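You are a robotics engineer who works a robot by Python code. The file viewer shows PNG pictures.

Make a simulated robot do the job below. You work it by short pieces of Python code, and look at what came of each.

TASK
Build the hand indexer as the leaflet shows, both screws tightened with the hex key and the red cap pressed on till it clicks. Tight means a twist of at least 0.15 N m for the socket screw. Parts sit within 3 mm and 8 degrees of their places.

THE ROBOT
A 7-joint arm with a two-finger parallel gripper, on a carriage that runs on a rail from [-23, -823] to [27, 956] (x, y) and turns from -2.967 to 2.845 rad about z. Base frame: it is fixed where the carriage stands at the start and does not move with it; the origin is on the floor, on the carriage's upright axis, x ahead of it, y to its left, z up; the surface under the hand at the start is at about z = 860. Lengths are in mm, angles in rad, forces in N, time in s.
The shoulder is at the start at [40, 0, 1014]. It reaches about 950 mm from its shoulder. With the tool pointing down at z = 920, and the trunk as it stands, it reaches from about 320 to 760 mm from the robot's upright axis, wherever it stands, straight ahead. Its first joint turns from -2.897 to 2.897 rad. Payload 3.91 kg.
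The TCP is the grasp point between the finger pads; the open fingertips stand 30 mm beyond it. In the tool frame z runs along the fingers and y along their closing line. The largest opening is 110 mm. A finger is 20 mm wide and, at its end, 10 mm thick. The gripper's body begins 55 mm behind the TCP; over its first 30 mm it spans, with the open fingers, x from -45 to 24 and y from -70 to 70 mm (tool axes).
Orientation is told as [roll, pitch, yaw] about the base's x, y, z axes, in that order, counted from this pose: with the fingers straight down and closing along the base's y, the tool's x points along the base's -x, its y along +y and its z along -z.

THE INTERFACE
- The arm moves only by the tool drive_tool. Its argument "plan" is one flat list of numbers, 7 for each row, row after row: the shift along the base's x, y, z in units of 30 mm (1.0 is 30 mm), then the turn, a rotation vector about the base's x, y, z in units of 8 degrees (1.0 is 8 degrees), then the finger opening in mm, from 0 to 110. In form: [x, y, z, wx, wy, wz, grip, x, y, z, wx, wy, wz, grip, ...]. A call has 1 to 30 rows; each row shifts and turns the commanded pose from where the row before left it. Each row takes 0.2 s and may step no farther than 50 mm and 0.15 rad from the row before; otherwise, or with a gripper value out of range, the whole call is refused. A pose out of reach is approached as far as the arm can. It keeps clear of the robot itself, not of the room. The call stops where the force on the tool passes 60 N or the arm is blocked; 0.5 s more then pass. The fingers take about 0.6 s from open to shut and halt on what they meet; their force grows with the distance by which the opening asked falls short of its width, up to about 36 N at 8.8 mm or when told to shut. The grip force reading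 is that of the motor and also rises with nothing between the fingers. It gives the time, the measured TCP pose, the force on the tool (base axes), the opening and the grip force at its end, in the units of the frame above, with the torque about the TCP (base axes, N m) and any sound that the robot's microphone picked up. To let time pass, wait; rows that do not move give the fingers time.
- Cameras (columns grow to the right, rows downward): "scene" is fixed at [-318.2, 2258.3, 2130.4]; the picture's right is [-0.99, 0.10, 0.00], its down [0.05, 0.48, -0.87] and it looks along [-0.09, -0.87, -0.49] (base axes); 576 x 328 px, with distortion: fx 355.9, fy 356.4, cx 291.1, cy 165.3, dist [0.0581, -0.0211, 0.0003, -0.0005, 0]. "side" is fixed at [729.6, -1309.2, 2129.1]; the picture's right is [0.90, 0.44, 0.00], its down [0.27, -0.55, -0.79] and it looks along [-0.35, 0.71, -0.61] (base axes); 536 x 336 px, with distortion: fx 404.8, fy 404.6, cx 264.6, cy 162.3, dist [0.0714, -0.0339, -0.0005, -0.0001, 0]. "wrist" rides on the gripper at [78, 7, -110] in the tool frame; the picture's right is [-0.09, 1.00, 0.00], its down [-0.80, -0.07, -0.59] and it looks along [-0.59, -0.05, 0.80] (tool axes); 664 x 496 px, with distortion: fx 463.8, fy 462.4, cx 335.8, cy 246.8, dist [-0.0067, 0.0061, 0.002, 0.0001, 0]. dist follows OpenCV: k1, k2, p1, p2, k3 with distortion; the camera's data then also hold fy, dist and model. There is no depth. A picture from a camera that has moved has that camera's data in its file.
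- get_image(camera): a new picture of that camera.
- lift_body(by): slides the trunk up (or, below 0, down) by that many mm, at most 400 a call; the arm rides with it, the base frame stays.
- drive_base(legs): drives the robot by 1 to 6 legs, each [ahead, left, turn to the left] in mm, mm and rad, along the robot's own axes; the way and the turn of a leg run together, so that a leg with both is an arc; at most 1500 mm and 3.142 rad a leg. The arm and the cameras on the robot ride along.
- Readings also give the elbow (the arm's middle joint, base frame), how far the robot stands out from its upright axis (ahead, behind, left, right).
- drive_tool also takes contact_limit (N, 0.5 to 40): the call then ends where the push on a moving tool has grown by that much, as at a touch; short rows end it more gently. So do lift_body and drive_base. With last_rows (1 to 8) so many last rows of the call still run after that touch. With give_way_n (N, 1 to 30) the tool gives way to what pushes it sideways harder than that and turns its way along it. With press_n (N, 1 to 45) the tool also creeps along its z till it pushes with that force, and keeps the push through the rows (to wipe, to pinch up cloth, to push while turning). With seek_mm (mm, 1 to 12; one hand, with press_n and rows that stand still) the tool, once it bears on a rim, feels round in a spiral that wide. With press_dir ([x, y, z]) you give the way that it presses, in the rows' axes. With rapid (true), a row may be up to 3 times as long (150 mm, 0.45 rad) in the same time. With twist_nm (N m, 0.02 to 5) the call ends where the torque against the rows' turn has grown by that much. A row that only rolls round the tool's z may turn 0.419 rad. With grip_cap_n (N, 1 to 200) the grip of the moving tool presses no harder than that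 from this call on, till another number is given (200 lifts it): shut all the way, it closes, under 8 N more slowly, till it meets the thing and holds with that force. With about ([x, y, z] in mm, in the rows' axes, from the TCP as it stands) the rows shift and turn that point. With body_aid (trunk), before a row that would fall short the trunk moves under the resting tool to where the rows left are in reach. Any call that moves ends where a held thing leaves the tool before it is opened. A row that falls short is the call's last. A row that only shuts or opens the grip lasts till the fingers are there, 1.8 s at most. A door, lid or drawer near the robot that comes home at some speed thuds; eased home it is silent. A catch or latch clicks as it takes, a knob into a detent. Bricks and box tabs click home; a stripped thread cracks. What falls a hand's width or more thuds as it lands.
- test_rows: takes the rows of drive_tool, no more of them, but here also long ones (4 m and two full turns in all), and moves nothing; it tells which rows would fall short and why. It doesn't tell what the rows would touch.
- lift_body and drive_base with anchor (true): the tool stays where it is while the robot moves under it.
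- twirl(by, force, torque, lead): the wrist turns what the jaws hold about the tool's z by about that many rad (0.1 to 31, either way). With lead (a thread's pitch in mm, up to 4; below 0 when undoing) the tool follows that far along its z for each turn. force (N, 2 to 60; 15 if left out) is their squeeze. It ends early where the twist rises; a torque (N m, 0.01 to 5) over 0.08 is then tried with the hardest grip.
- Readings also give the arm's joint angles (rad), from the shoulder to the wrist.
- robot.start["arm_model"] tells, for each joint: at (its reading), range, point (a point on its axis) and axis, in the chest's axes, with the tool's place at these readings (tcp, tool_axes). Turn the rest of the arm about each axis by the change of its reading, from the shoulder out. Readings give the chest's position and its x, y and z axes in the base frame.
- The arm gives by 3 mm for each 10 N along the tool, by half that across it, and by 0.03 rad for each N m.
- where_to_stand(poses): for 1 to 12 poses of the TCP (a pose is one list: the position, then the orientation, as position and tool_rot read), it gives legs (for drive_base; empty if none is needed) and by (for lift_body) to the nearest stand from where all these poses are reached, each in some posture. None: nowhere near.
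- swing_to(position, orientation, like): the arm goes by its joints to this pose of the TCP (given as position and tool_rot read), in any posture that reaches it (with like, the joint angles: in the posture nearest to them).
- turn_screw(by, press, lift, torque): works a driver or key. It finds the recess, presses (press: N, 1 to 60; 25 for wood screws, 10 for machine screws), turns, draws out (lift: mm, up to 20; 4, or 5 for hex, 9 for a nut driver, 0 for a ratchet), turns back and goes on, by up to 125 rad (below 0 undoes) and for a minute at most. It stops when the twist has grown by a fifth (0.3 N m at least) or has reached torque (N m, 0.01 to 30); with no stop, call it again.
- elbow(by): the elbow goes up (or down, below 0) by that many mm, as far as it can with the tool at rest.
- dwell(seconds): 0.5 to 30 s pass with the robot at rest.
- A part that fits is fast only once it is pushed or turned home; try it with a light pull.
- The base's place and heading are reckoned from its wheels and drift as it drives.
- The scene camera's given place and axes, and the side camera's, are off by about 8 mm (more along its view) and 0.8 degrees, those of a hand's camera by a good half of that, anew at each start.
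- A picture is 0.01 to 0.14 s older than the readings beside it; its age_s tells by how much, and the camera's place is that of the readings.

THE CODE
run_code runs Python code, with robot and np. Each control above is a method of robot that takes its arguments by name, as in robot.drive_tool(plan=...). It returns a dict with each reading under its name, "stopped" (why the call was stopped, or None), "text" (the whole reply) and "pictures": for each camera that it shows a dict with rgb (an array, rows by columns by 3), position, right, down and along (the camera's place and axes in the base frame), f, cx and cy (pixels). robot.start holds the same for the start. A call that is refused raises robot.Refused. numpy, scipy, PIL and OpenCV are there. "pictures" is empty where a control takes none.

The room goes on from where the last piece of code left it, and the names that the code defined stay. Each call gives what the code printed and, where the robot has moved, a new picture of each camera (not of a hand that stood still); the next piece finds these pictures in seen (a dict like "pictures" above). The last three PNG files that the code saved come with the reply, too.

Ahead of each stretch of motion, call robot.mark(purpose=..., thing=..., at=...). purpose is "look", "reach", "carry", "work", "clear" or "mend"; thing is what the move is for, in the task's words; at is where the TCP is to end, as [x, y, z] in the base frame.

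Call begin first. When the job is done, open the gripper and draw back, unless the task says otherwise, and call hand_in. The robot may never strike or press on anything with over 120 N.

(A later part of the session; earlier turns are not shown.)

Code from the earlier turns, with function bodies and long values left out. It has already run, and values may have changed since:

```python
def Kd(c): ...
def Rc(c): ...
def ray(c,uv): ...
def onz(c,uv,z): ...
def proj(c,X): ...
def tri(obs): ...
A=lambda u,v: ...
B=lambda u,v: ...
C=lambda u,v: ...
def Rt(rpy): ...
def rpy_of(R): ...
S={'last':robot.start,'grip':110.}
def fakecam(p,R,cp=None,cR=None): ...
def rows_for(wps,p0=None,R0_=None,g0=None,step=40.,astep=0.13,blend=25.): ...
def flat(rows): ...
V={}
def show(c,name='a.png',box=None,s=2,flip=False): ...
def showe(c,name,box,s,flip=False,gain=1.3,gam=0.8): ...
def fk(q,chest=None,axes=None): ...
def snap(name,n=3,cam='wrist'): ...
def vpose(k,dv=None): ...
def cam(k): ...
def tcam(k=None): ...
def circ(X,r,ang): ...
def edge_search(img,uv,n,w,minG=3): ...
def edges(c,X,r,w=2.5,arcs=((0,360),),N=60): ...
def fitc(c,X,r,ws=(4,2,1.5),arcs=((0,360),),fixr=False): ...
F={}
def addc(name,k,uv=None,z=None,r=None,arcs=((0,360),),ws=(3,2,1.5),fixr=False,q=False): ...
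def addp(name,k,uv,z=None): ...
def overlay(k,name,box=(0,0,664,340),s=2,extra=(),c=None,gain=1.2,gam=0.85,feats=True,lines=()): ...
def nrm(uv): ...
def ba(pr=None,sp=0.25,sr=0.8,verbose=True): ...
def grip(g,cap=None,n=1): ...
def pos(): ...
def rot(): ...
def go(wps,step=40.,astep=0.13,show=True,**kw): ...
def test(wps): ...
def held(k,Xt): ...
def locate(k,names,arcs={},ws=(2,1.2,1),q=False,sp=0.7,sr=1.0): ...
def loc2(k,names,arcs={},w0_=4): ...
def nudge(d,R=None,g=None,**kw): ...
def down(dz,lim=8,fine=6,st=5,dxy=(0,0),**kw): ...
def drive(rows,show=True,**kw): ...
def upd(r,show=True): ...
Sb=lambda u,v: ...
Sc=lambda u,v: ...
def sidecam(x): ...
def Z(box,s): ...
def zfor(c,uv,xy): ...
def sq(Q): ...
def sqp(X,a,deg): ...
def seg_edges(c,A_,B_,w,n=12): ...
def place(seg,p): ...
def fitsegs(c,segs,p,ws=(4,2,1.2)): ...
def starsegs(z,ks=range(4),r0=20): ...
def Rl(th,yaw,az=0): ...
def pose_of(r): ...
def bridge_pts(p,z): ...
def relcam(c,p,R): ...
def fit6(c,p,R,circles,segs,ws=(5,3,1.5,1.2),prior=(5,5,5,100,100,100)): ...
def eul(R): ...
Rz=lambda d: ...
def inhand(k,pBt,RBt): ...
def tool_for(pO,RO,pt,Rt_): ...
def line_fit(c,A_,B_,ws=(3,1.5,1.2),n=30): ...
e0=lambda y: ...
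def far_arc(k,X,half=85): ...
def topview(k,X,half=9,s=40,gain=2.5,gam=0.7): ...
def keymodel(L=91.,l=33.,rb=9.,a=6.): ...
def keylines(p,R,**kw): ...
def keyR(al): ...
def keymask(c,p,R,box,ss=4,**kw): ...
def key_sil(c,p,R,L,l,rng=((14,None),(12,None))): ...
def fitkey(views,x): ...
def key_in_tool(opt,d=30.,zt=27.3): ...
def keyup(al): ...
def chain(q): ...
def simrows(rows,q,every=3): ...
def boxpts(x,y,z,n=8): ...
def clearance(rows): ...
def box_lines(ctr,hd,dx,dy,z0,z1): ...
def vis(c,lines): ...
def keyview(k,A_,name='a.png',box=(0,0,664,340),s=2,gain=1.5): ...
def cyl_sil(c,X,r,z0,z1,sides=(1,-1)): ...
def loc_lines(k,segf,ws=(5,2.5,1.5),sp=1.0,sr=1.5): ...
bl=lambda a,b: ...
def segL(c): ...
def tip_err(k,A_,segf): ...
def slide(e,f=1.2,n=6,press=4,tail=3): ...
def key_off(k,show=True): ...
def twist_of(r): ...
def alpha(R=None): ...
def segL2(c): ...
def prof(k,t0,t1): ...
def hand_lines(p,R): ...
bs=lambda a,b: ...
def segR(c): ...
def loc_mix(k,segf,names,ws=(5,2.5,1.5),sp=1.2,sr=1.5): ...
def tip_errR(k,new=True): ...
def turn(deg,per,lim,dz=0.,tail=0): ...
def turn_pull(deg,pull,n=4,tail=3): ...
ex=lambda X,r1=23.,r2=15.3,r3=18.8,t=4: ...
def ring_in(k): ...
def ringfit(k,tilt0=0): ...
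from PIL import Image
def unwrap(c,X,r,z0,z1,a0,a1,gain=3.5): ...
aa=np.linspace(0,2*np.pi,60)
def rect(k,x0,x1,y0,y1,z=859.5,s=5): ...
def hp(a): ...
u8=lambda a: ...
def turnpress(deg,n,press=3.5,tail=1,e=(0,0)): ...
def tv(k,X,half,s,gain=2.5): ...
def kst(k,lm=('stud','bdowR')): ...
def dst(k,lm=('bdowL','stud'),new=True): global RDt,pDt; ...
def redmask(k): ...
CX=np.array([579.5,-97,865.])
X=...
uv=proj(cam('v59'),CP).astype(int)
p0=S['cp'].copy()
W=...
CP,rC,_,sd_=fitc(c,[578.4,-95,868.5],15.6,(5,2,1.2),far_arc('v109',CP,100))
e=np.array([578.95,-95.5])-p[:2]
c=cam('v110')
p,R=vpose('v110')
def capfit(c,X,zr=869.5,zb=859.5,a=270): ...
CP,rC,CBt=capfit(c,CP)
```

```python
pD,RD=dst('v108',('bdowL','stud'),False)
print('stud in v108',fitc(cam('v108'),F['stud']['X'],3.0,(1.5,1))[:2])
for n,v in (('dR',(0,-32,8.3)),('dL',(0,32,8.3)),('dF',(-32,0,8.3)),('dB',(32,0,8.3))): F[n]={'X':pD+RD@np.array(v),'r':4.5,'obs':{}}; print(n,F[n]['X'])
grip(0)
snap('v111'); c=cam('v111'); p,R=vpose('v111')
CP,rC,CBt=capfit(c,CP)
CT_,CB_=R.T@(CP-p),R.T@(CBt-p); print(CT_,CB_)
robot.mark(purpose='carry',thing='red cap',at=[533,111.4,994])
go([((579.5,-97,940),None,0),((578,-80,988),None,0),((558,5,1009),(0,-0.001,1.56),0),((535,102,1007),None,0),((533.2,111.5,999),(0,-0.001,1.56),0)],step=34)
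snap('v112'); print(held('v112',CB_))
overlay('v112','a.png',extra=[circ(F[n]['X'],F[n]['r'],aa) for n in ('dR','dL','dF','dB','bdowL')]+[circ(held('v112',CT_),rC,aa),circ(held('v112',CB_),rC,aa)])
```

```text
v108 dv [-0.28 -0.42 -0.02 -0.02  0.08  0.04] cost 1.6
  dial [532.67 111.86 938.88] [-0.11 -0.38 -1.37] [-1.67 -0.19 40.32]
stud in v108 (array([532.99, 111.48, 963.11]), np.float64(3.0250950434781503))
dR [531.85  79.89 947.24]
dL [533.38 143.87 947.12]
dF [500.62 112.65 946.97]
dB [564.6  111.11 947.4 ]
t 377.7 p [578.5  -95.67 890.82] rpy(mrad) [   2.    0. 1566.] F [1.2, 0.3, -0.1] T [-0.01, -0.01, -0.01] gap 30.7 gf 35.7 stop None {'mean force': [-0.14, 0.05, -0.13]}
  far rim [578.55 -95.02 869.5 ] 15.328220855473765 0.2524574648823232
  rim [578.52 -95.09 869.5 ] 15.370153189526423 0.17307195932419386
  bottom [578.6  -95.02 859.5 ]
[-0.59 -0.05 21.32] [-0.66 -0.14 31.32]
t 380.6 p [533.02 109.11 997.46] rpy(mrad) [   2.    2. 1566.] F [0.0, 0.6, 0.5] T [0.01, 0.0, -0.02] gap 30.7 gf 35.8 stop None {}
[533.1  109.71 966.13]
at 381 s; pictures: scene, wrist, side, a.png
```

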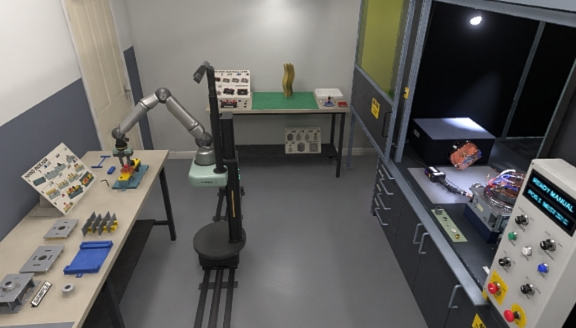

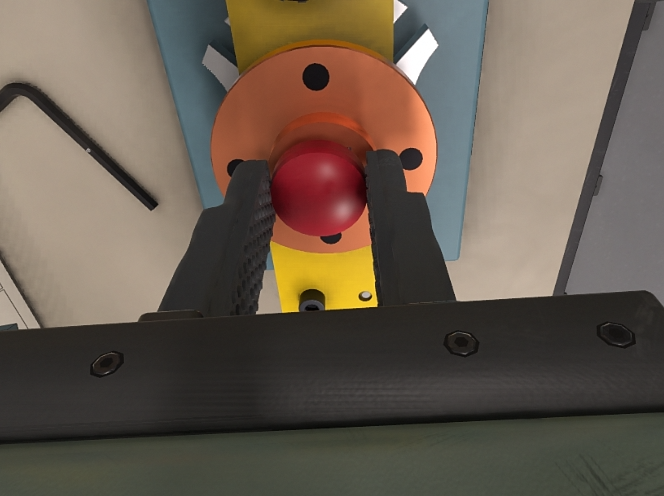

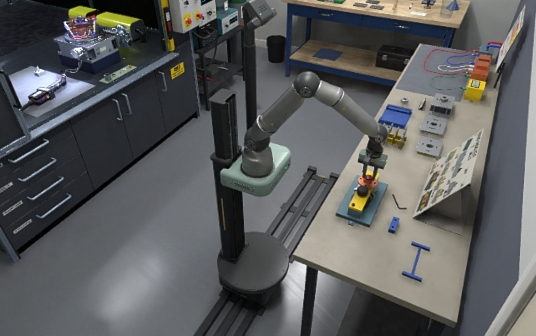

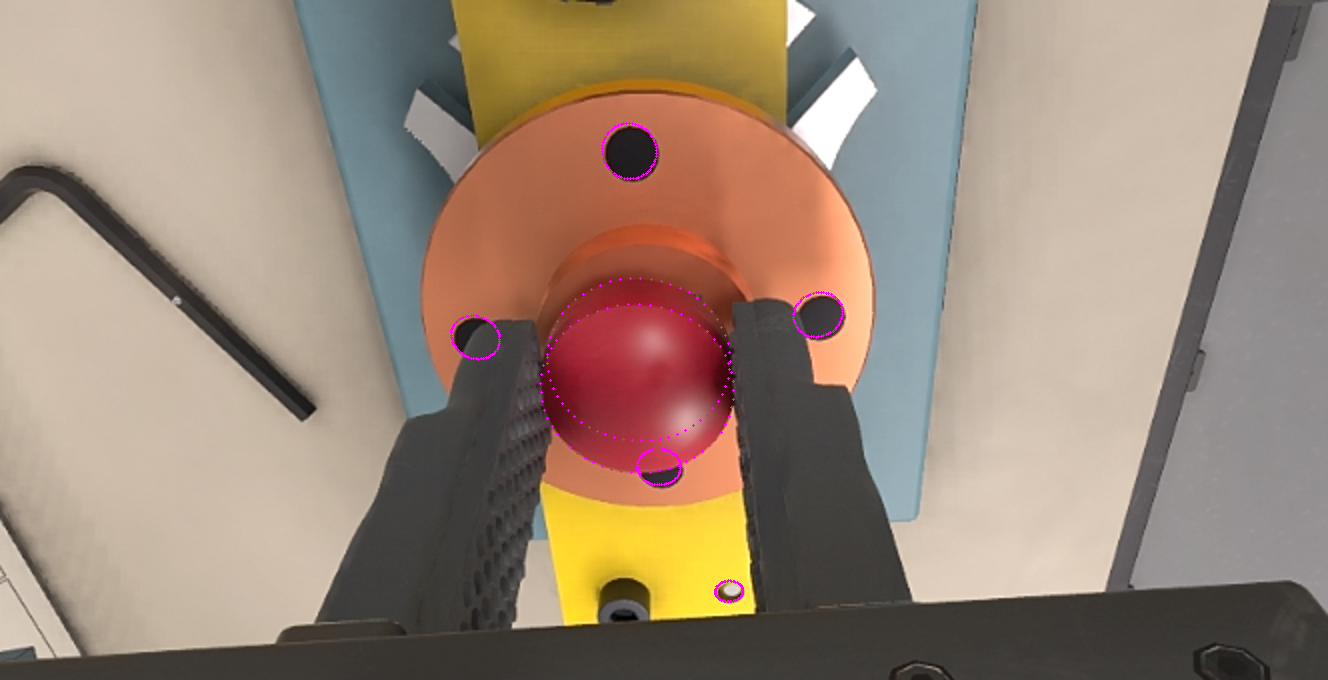

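```python
ST=F['stud']['X'][:2].copy()
def cst(k,new=True):
    if new: snap(k)
    arcs={'dF':((90,290),),'dB':((-80,10),)}
    locate(k,['dR'],{},ws=(4,2.5,1.5),q=True); locate(k,['dR','dF','dB'],arcs,ws=(1.5,1.2,1),sr=2.0)
    h=held(k,CB_); tc=tcam(k)
    T,r_,_,sd_=fitc(tc,CT_,rC,(2,1.5,1.2))
    print('  cap',h,'e',ST-h[:2],'in hand',T,round(r_,2))
    overlay(k,'a.png',box=(170,20,490,280),s=4,gain=1.4,extra=[circ(F[n]['X'],F[n]['r'],aa) for n in ('dR','dL','dF','dB')]+[circ(held(k,CT_),rC,aa),circ(held(k,CB_),rC,aa),circ(pD+[0,0,17.8],20,aa)])
    return h
h=cst('v112',False); e=ST-h[:2]
nudge([e[0]*0.7,e[1]*0.85,-(h[2]-965.2)])
h=cst('v113')
```

```text
v112 dv [ 0.27 -0.37 -0.35 -0.44 -0.94  0.65] cost 4.2
  cap [533.4  109.33 965.78] e [-0.41  2.14] in hand [-0.56 -0.04 21.32] 15.36
t 381.1 p [532.18 111.23 996.83] rpy(mrad) [   2.    2. 1566.] F [0.0, -0.6, 0.0] T [0.0, 0.0, -0.01] gap 30.7 gf 35.7 stop None {}
v113 dv [ 0.45 -0.56  0.01 -0.25 -0.87  0.26] cost 4.1
  cap [532.73 111.26 965.51] e [0.26 0.2 ] in hand [-0.56 -0.04 21.32] 15.36
at 381 s; pictures: scene, wrist, side, a.png
```

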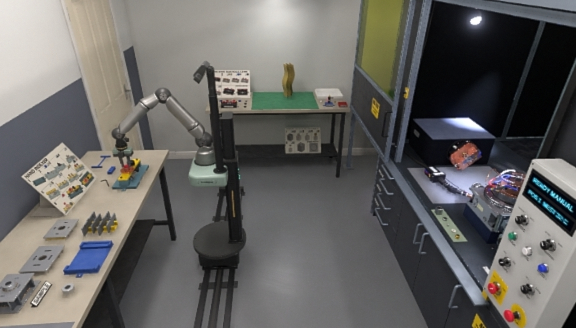

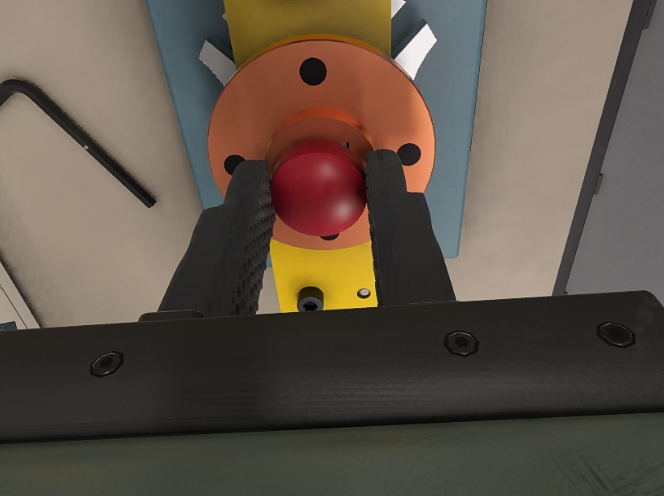

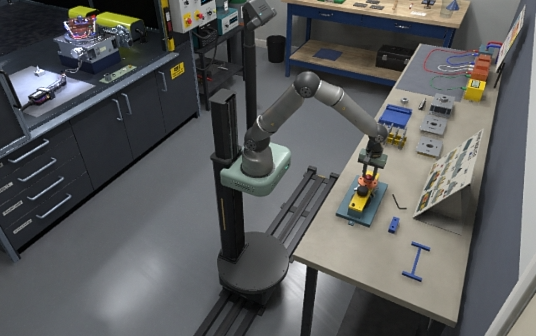

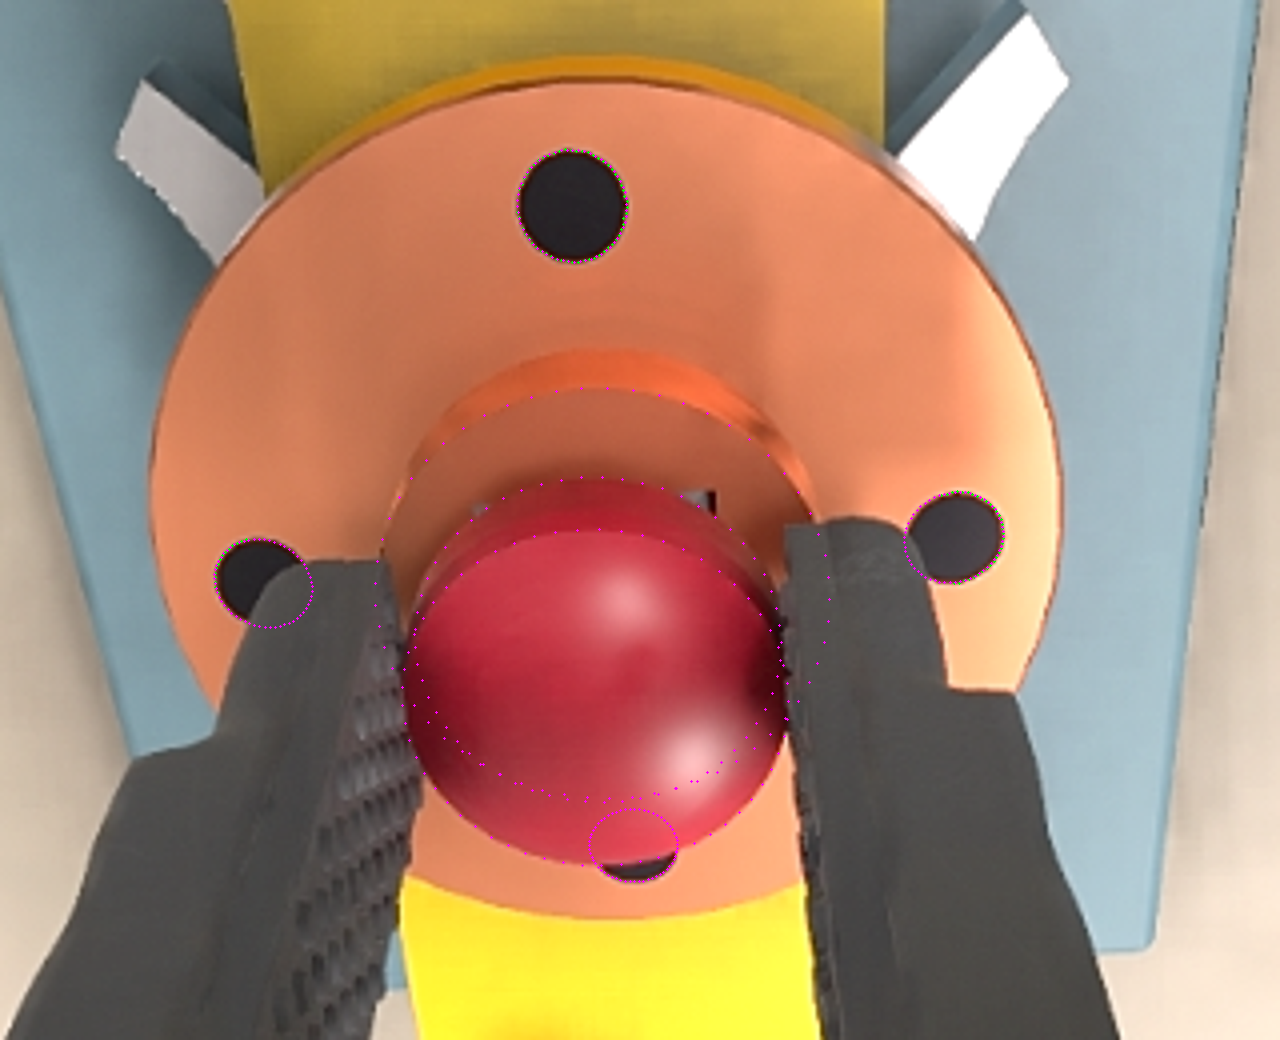

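```python
robot.mark(purpose='work',thing='red cap',at=[533,111,989])
r=down(9,lim=5,fine=9,dxy=(0.15,0.3))
print(r['text'][:600])
h=cst('v114')
```

```text
t 382.9 p [532.57 111.28 992.75] rpy(mrad) [   2.    2. 1565.] F [0.0, -1.4, 0.8] T [-0.02, 0.01, -0.05] gap 30.7 gf 35.6 stop stopped in row 6: the force on the tool changed by as much as was asked; the commanded pose now lies on the row's line, as far along as the tool got {}
time: 382.9
position: [532.3, 111.6, 992.8]
tool_rot: [0.002, 0.002, 1.565]
force: [0.0, -1.4, 0.8]
ft_torque: [-0.02, 0.01, -0.05]
finger_gap: 30.7
grasp_force: 35.6
joint angles: [0.038, 0.515, 0.335, 1.812, -0.218, 0.853, -1.164]
elbow: [259.1, 5.5, 1406.8]
joints allow a turn about the tool's z of: [5.236, -2.443]
trunk travel left (down, up): [-539.0, 51.0]
robot x, y, heading: [0.5, -3.1, 0.004]
stands out: [590.0, 209.0, 1169.0, 1036.0]
chest position: [-0.1, -0.9, 1093.7]
chest axes: [[1.0, 0.0, -0.0001], [0.0, 1.0, 0.0001], [0.0001, -0.0001, 1.0]]
stopped in row 6: the force on the to
v114 dv [-0.03 -0.36 -0.09 -0.36 -1.49  1.22] cost 6.3
  cap [532.67 111.51 961.34] e [ 0.33 -0.04] in hand [-0.56 -0.03 21.32] 15.36
at 383 s; pictures: scene, wrist, side, a.png
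```

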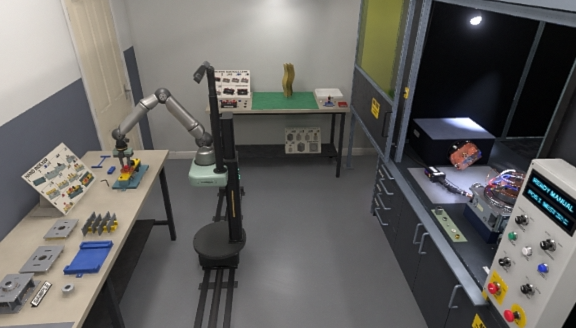

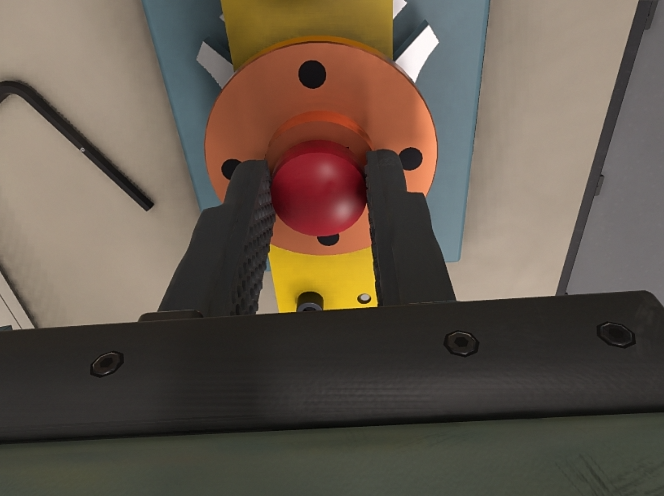

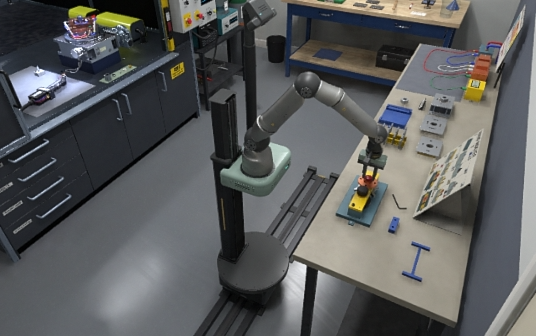

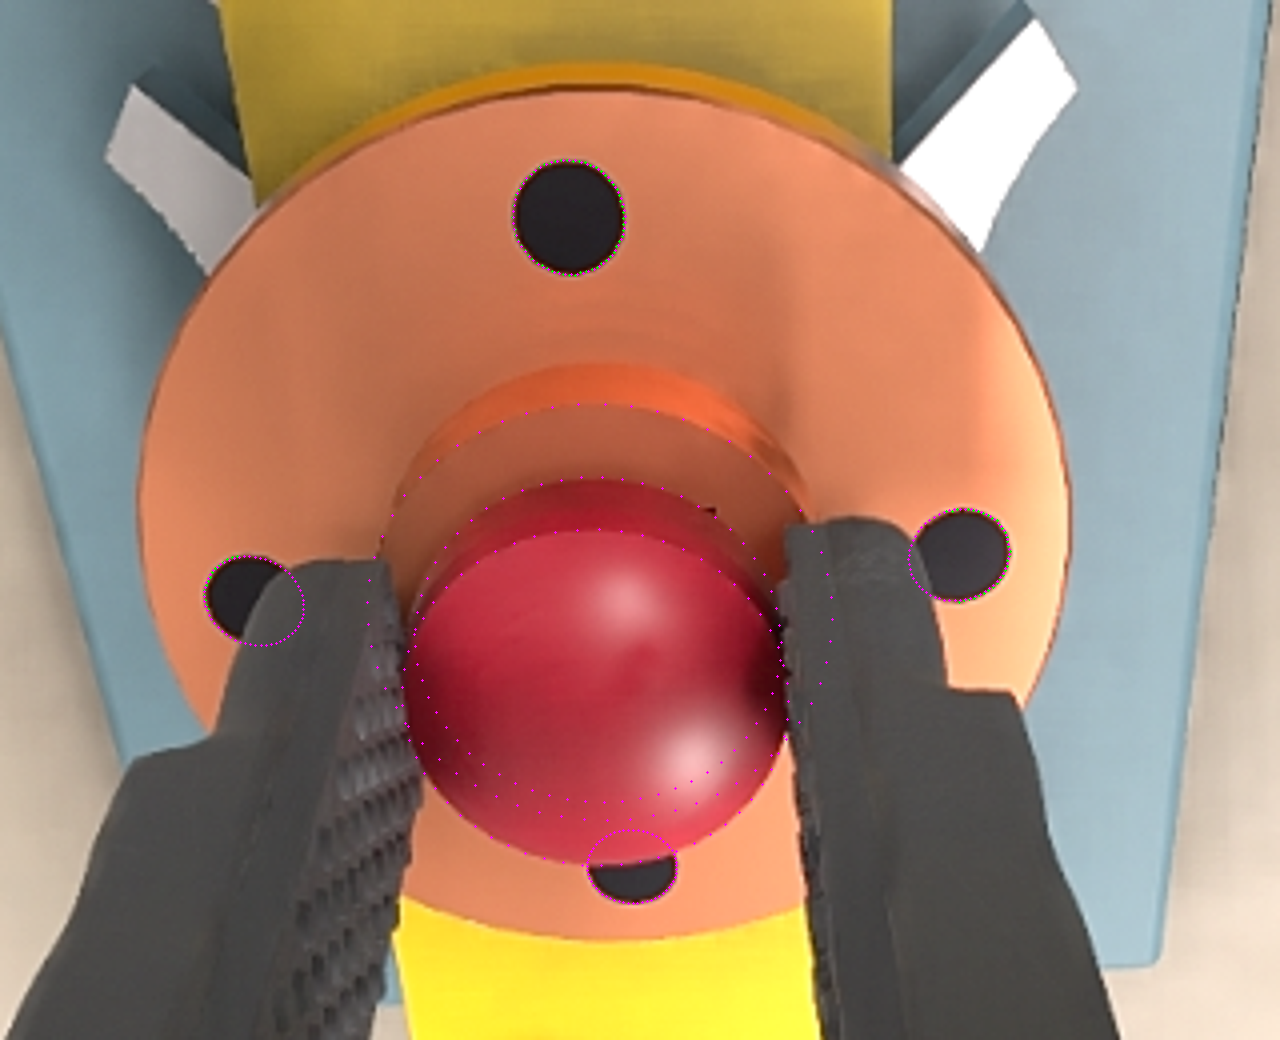

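```python
keep=(S['cp'].copy(),S['cR'].copy())
r=drive([[0,0,0,0,0,0,0]]*6,press_n=20)
print(r['text'][550:])
h=cst('v115')
```

```text
t 384.4 p [533.71 111.93 988.05] rpy(mrad) [  -2.    3. 1563.] F [0.2, -3.9, 20.4] T [-0.12, 0.07, 0.02] gap 30.7 gf 36.1 stop None {'mean force': [0.17, -3.2, 14.26], 'heard': 'snap'}
.0, 1.0, 0.0004], [-0.001, -0.0004, 1.0]]
heard: snap
v115 dv [-0.9  -1.37  0.13 -0.25 -0.55 -0.03] cost 8.8
  cap [533.05 111.11 956.86] e [-0.06  0.35] in hand [-0.67 -0.02 21.32] 15.35
at 384 s; pictures: scene, wrist, side, a.png
```

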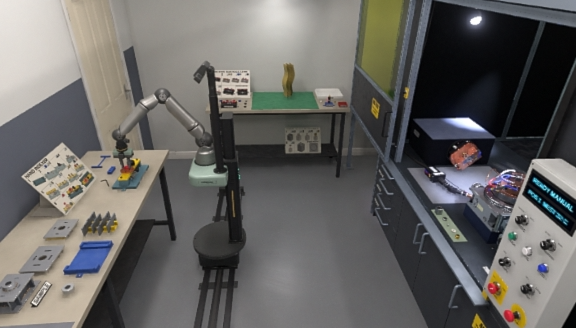

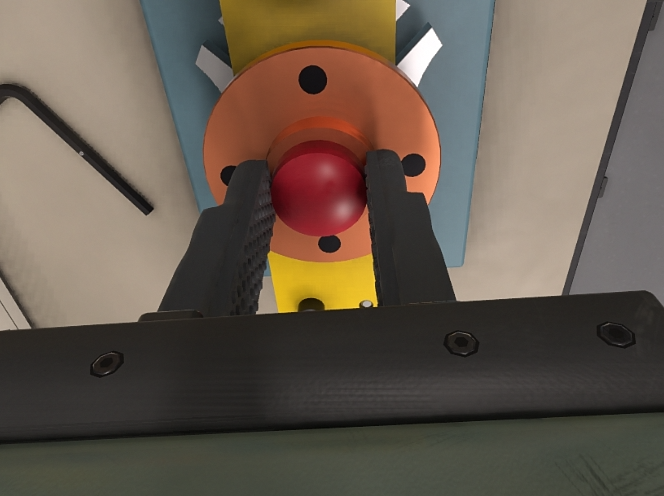

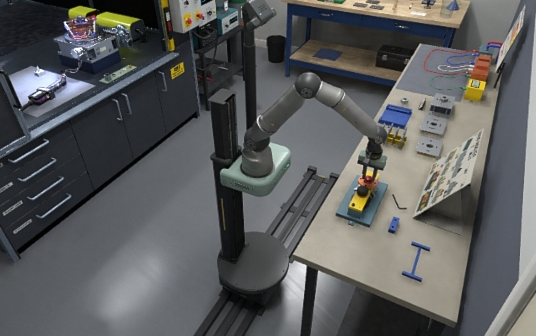

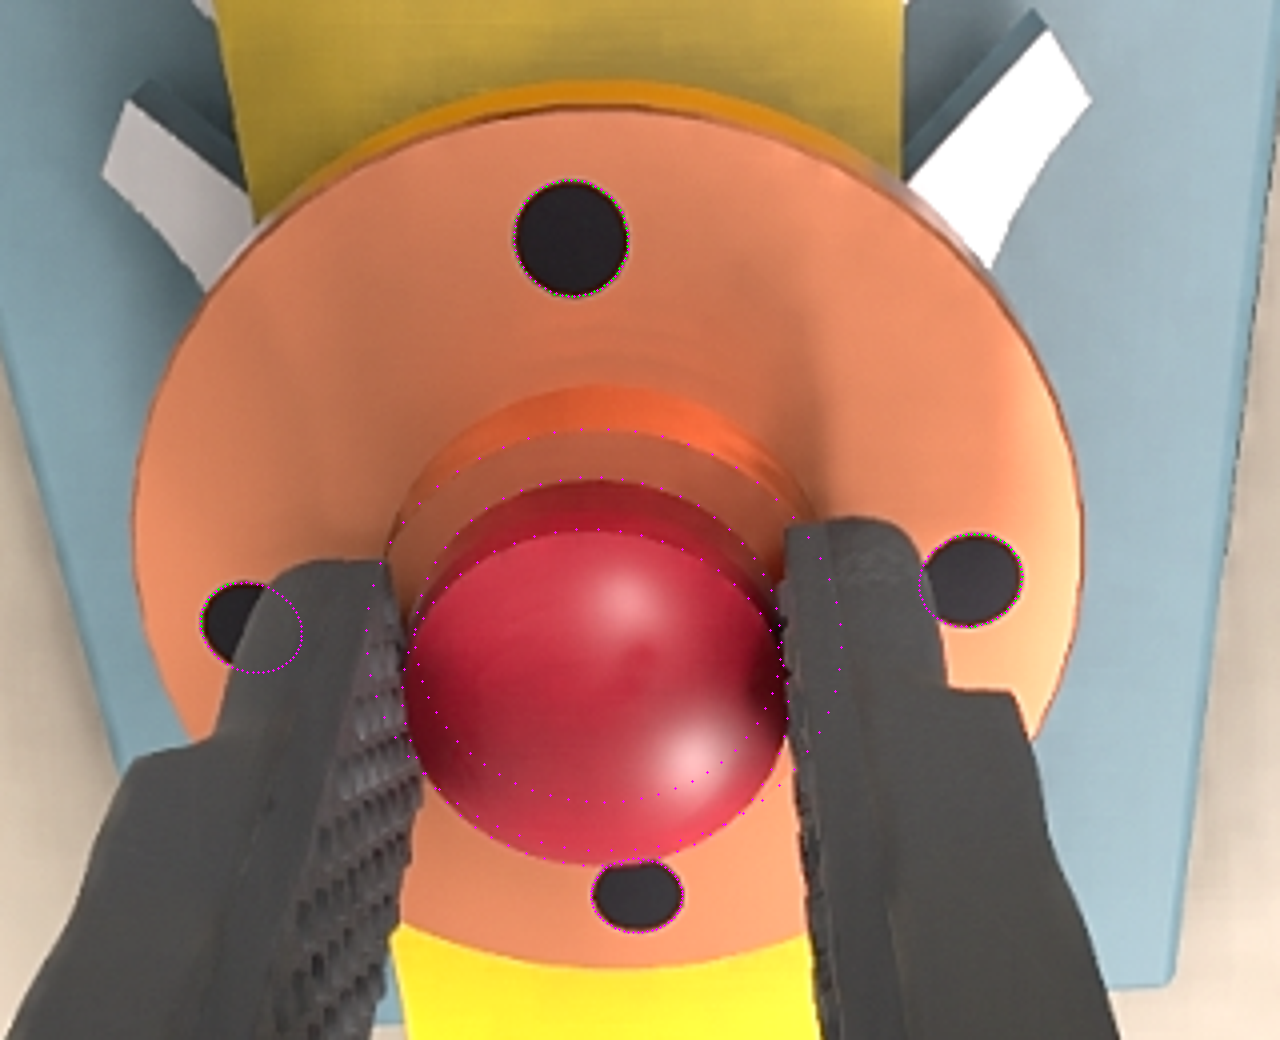

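```python
z0=pos()[2]; fz=20.4
for i in range(4):
    dz=min(3.0,max(0.6,(fz+3.5)*0.3))
    r=drive([[0,0,dz/30,0,0,0,0]]+([[0,0,0,0,0,0,0]]*2 if dz<3 else []))
    fz=r.get('mean force',r['force'])[2]
    if fz<-2.3 or pos()[2]>z0+2: break
h=cst('v116')
```

```text
t 384.9 p [532.88 111.82 988.02] rpy(mrad) [  -3.    3. 1564.] F [1.9, -3.4, 14.0] T [-0.13, -0.02, 0.0] gap 30.7 gf 35.8 stop None {}
  cmd off by [0.84 0.11 3.03]
t 385.3 p [532.75 111.69 988.8 ] rpy(mrad) [  -2.    3. 1565.] F [0.5, -2.9, 5.5] T [-0.09, -0.02, 0.0] gap 30.7 gf 35.9 stop None {}
  cmd off by [0.96 0.24 5.25]
t 386.0 p [532.68 111.9  988.8 ] rpy(mrad) [  -1.    2. 1564.] F [0.3, -2.3, -0.4] T [-0.1, -0.08, 0.0] gap 30.7 gf 36.1 stop None {'mean force': [1.36, -2.45, -0.35]}
  cmd off by [1.04 0.02 7.95]
t 386.7 p [532.37 110.83 988.87] rpy(mrad) [  -5.    1. 1564.] F [3.3, -1.7, -3.7] T [-0.04, -0.21, 0.03] gap 30.5 gf 36.3 stop None {'mean force': [3.82, -1.42, -3.26]}
  cmd off by [1.34 1.1  8.82]
v116 dv [ 0.21 -0.5  -0.34  0.15  0.91 -3.19] cost 9.8
  cap [532.86 110.96 957.21] e [0.14 0.5 ] in hand [-0.72 -0.03 21.32] 15.36
at 387 s; pictures: scene, wrist, side, a.png
```

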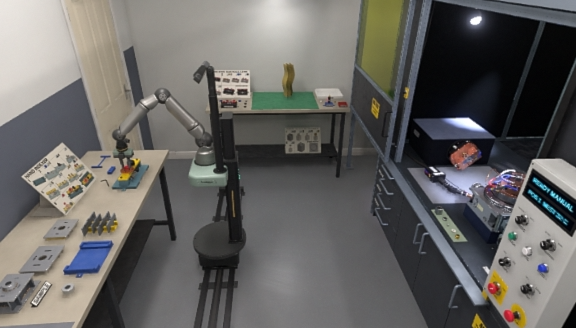

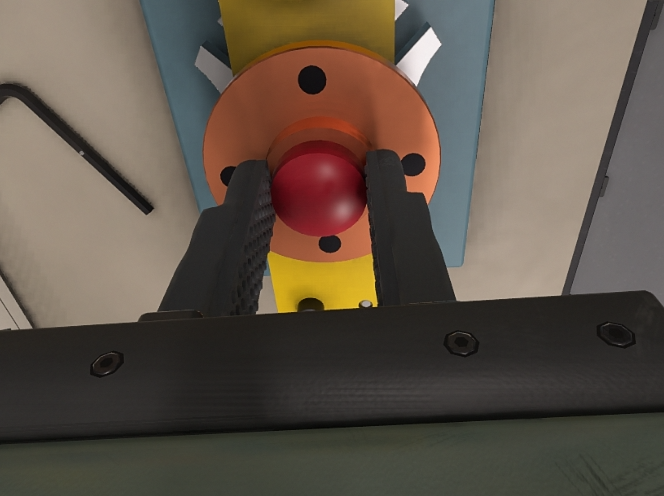

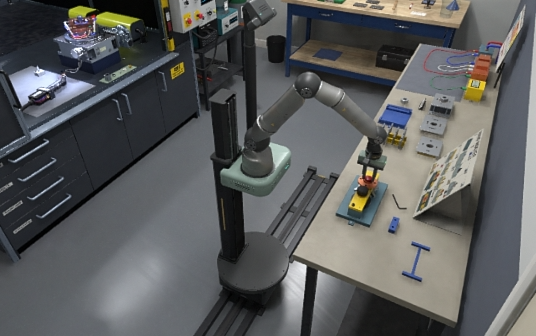

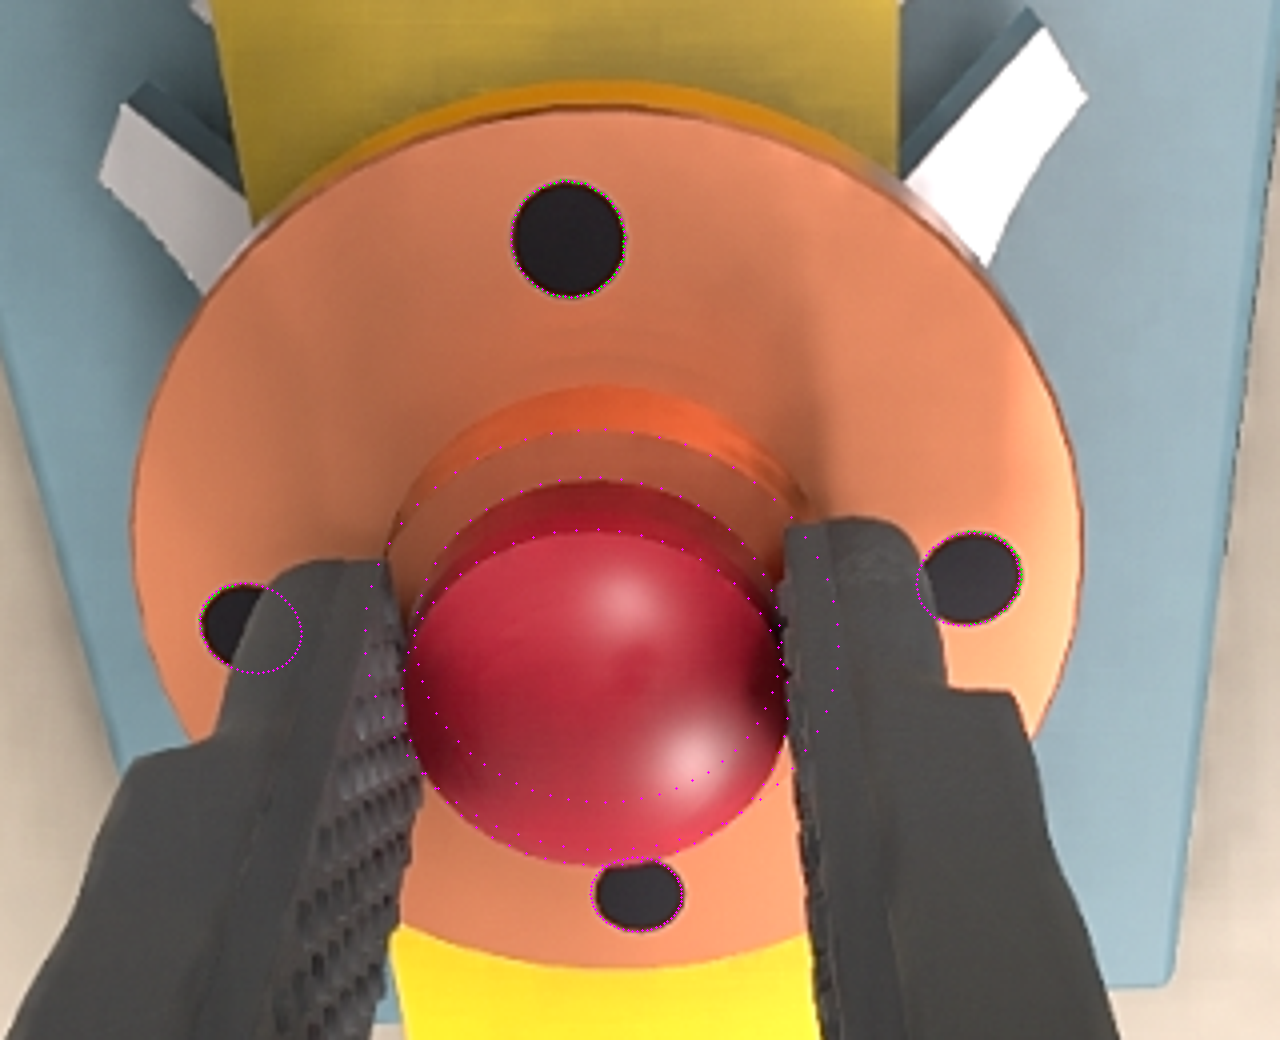

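```python
robot.mark(purpose='clear',thing='red cap',at=[480,65,1120])
S['cp']=pos()+[0,0,1]; S['cR']=keep[1]
grip(44)
p0=S['cp'].copy()
go([(p0+[0,0,30],None,50),((480,65,1120),(0,0,0),70)],step=34,astep=0.145)
snap('v117')
overlay('v117','a.png',s=2.6,feats=False,gain=1.15)
overlay('v117','b.png',box=(150,40,520,260),s=4,gain=1.6,extra=[circ(F[n]['X'],F[n]['r'],aa) for n in ('dR','dL','dF','dB','bdowL','bdowR')]+[circ(np.r_[ST,967.2],15.4,aa),circ([530.9,31.4,965.9],20.9,aa)])
```

```text
t 387.7 p [532.66 110.8  988.96] rpy(mrad) [  -4.    1. 1564.] F [0.6, 0.2, 0.3] T [-0.03, -0.01, -0.01] gap 44.6 gf 0.1 stop None {'mean force': [0.17, -0.29, -0.11]}
t 390.9 p [ 480.21   67.37 1120.04] rpy(mrad) [4. 3. 7.] F [-0.1, 0.5, 0.2] T [0.01, 0.01, -0.02] gap 69.9 gf 0.0 stop None {}
at 391 s; pictures: scene, wrist, side, a.png, b.png
```

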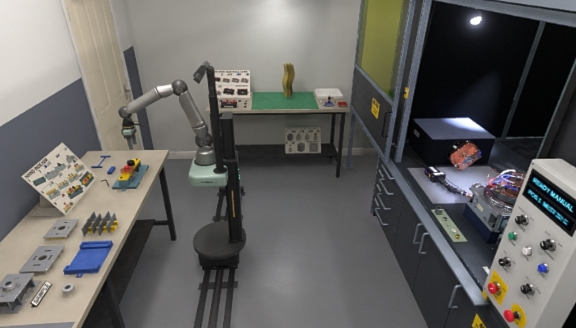

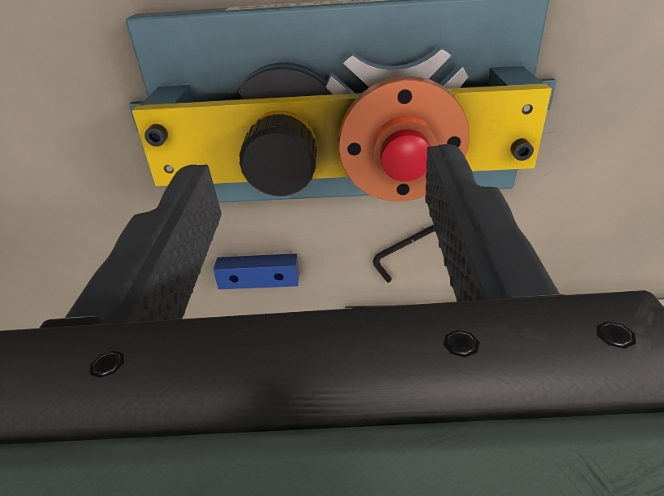

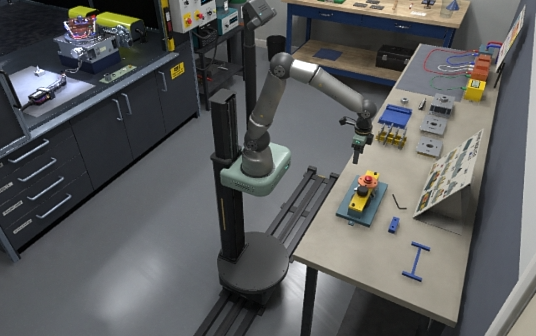

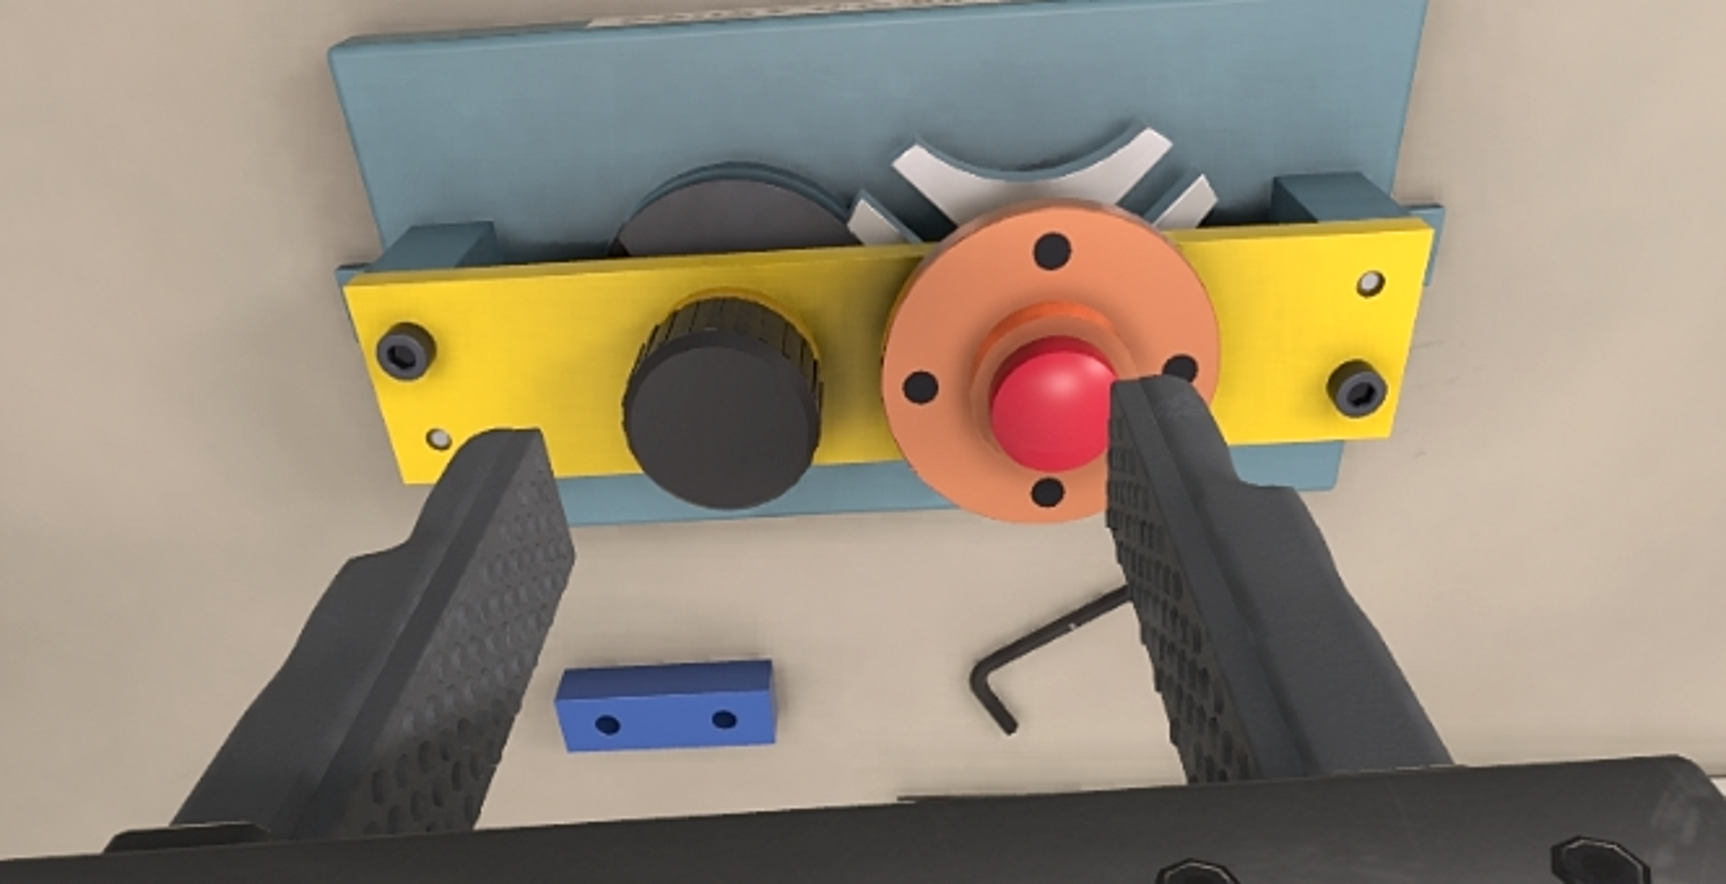

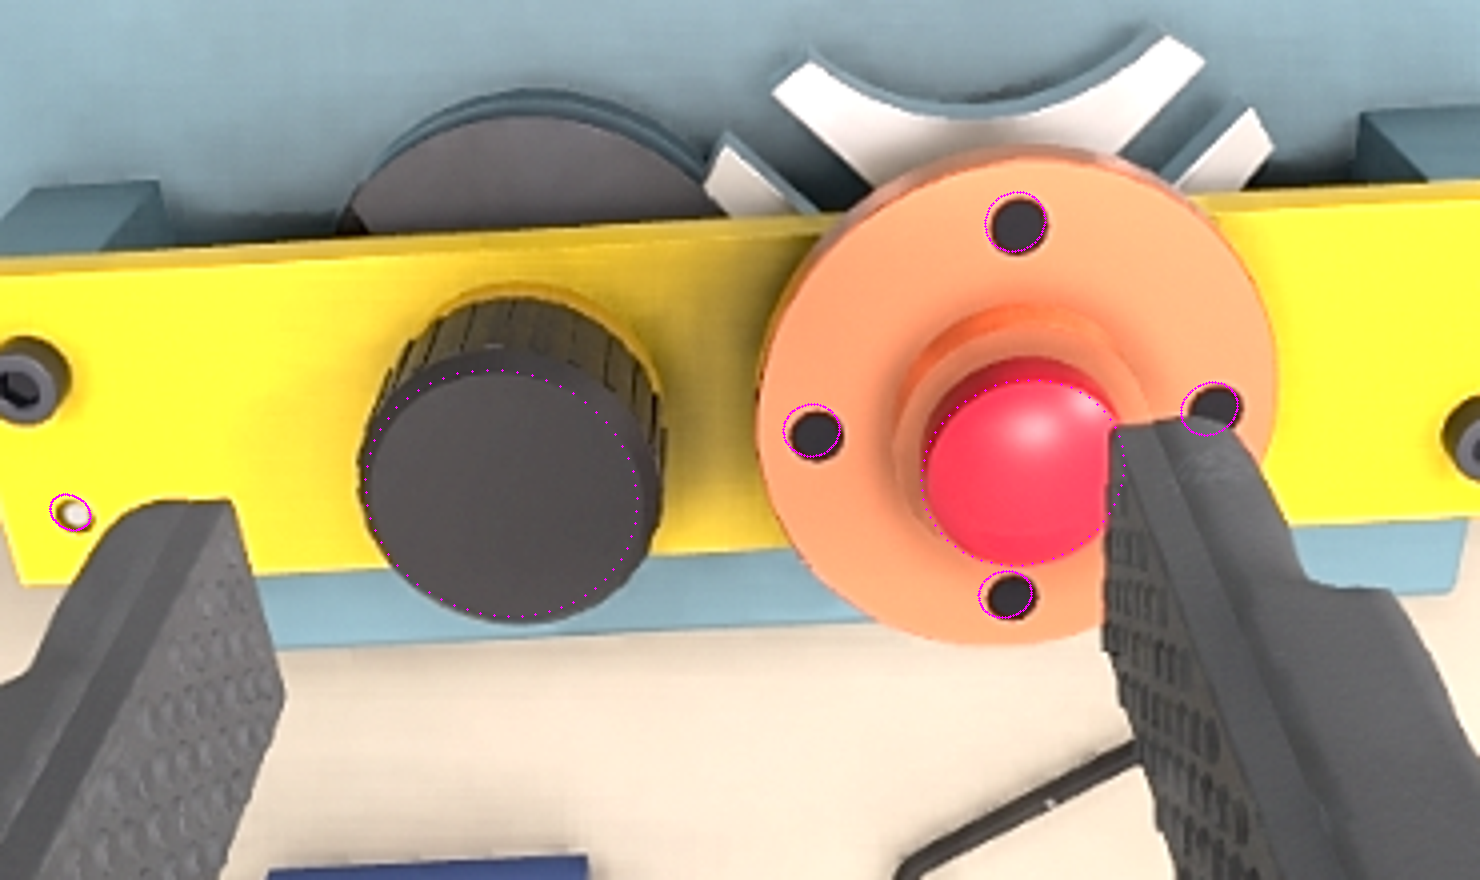

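```python
loc2('v117',['bdowL','bdowR'])
Image.fromarray(np.hstack([tv(k,[510,0,908],15,20,3) for k in ('v85','v117')])).save('a.png')
snap('side9',cam='side')
Image.fromarray(np.hstack([np.array(Image.fromarray(V[k]['rgb'].astype(np.uint8)).crop((290,35,510,320)).resize((880,1140),Image.LANCZOS)) for k in ('side0','side9')])).save('b.png')
c=cam('v117')
print(fitc(c,[530.9,31.4,965.9],20.9,(1.5,1),((100,260),))[:2],fitc(c,np.r_[ST,967.2],15.4,(1.5,1),((150,400),))[:2])
a_=fitc(c,F['dF']['X'],4.5,(2,1))[0]; b_=fitc(c,F['dB']['X'],4.5,(2,1))[0]; print((a_+b_)/2,np.degrees(np.arctan2(*(b_-a_)[1::-1])))
```

```text
v117 dv [-0.29 -0.65 -0.18  0.23  0.21 -1.36] cost 5.6
(array([531.12,  31.41, 965.9 ]), np.float64(20.945736538434772)) (array([532.85, 111.44, 967.2 ]), np.float64(15.401964610926122))
[532.95 112.   947.18] -0.8971557734092543
at 391 s; pictures: a.png, b.png
```

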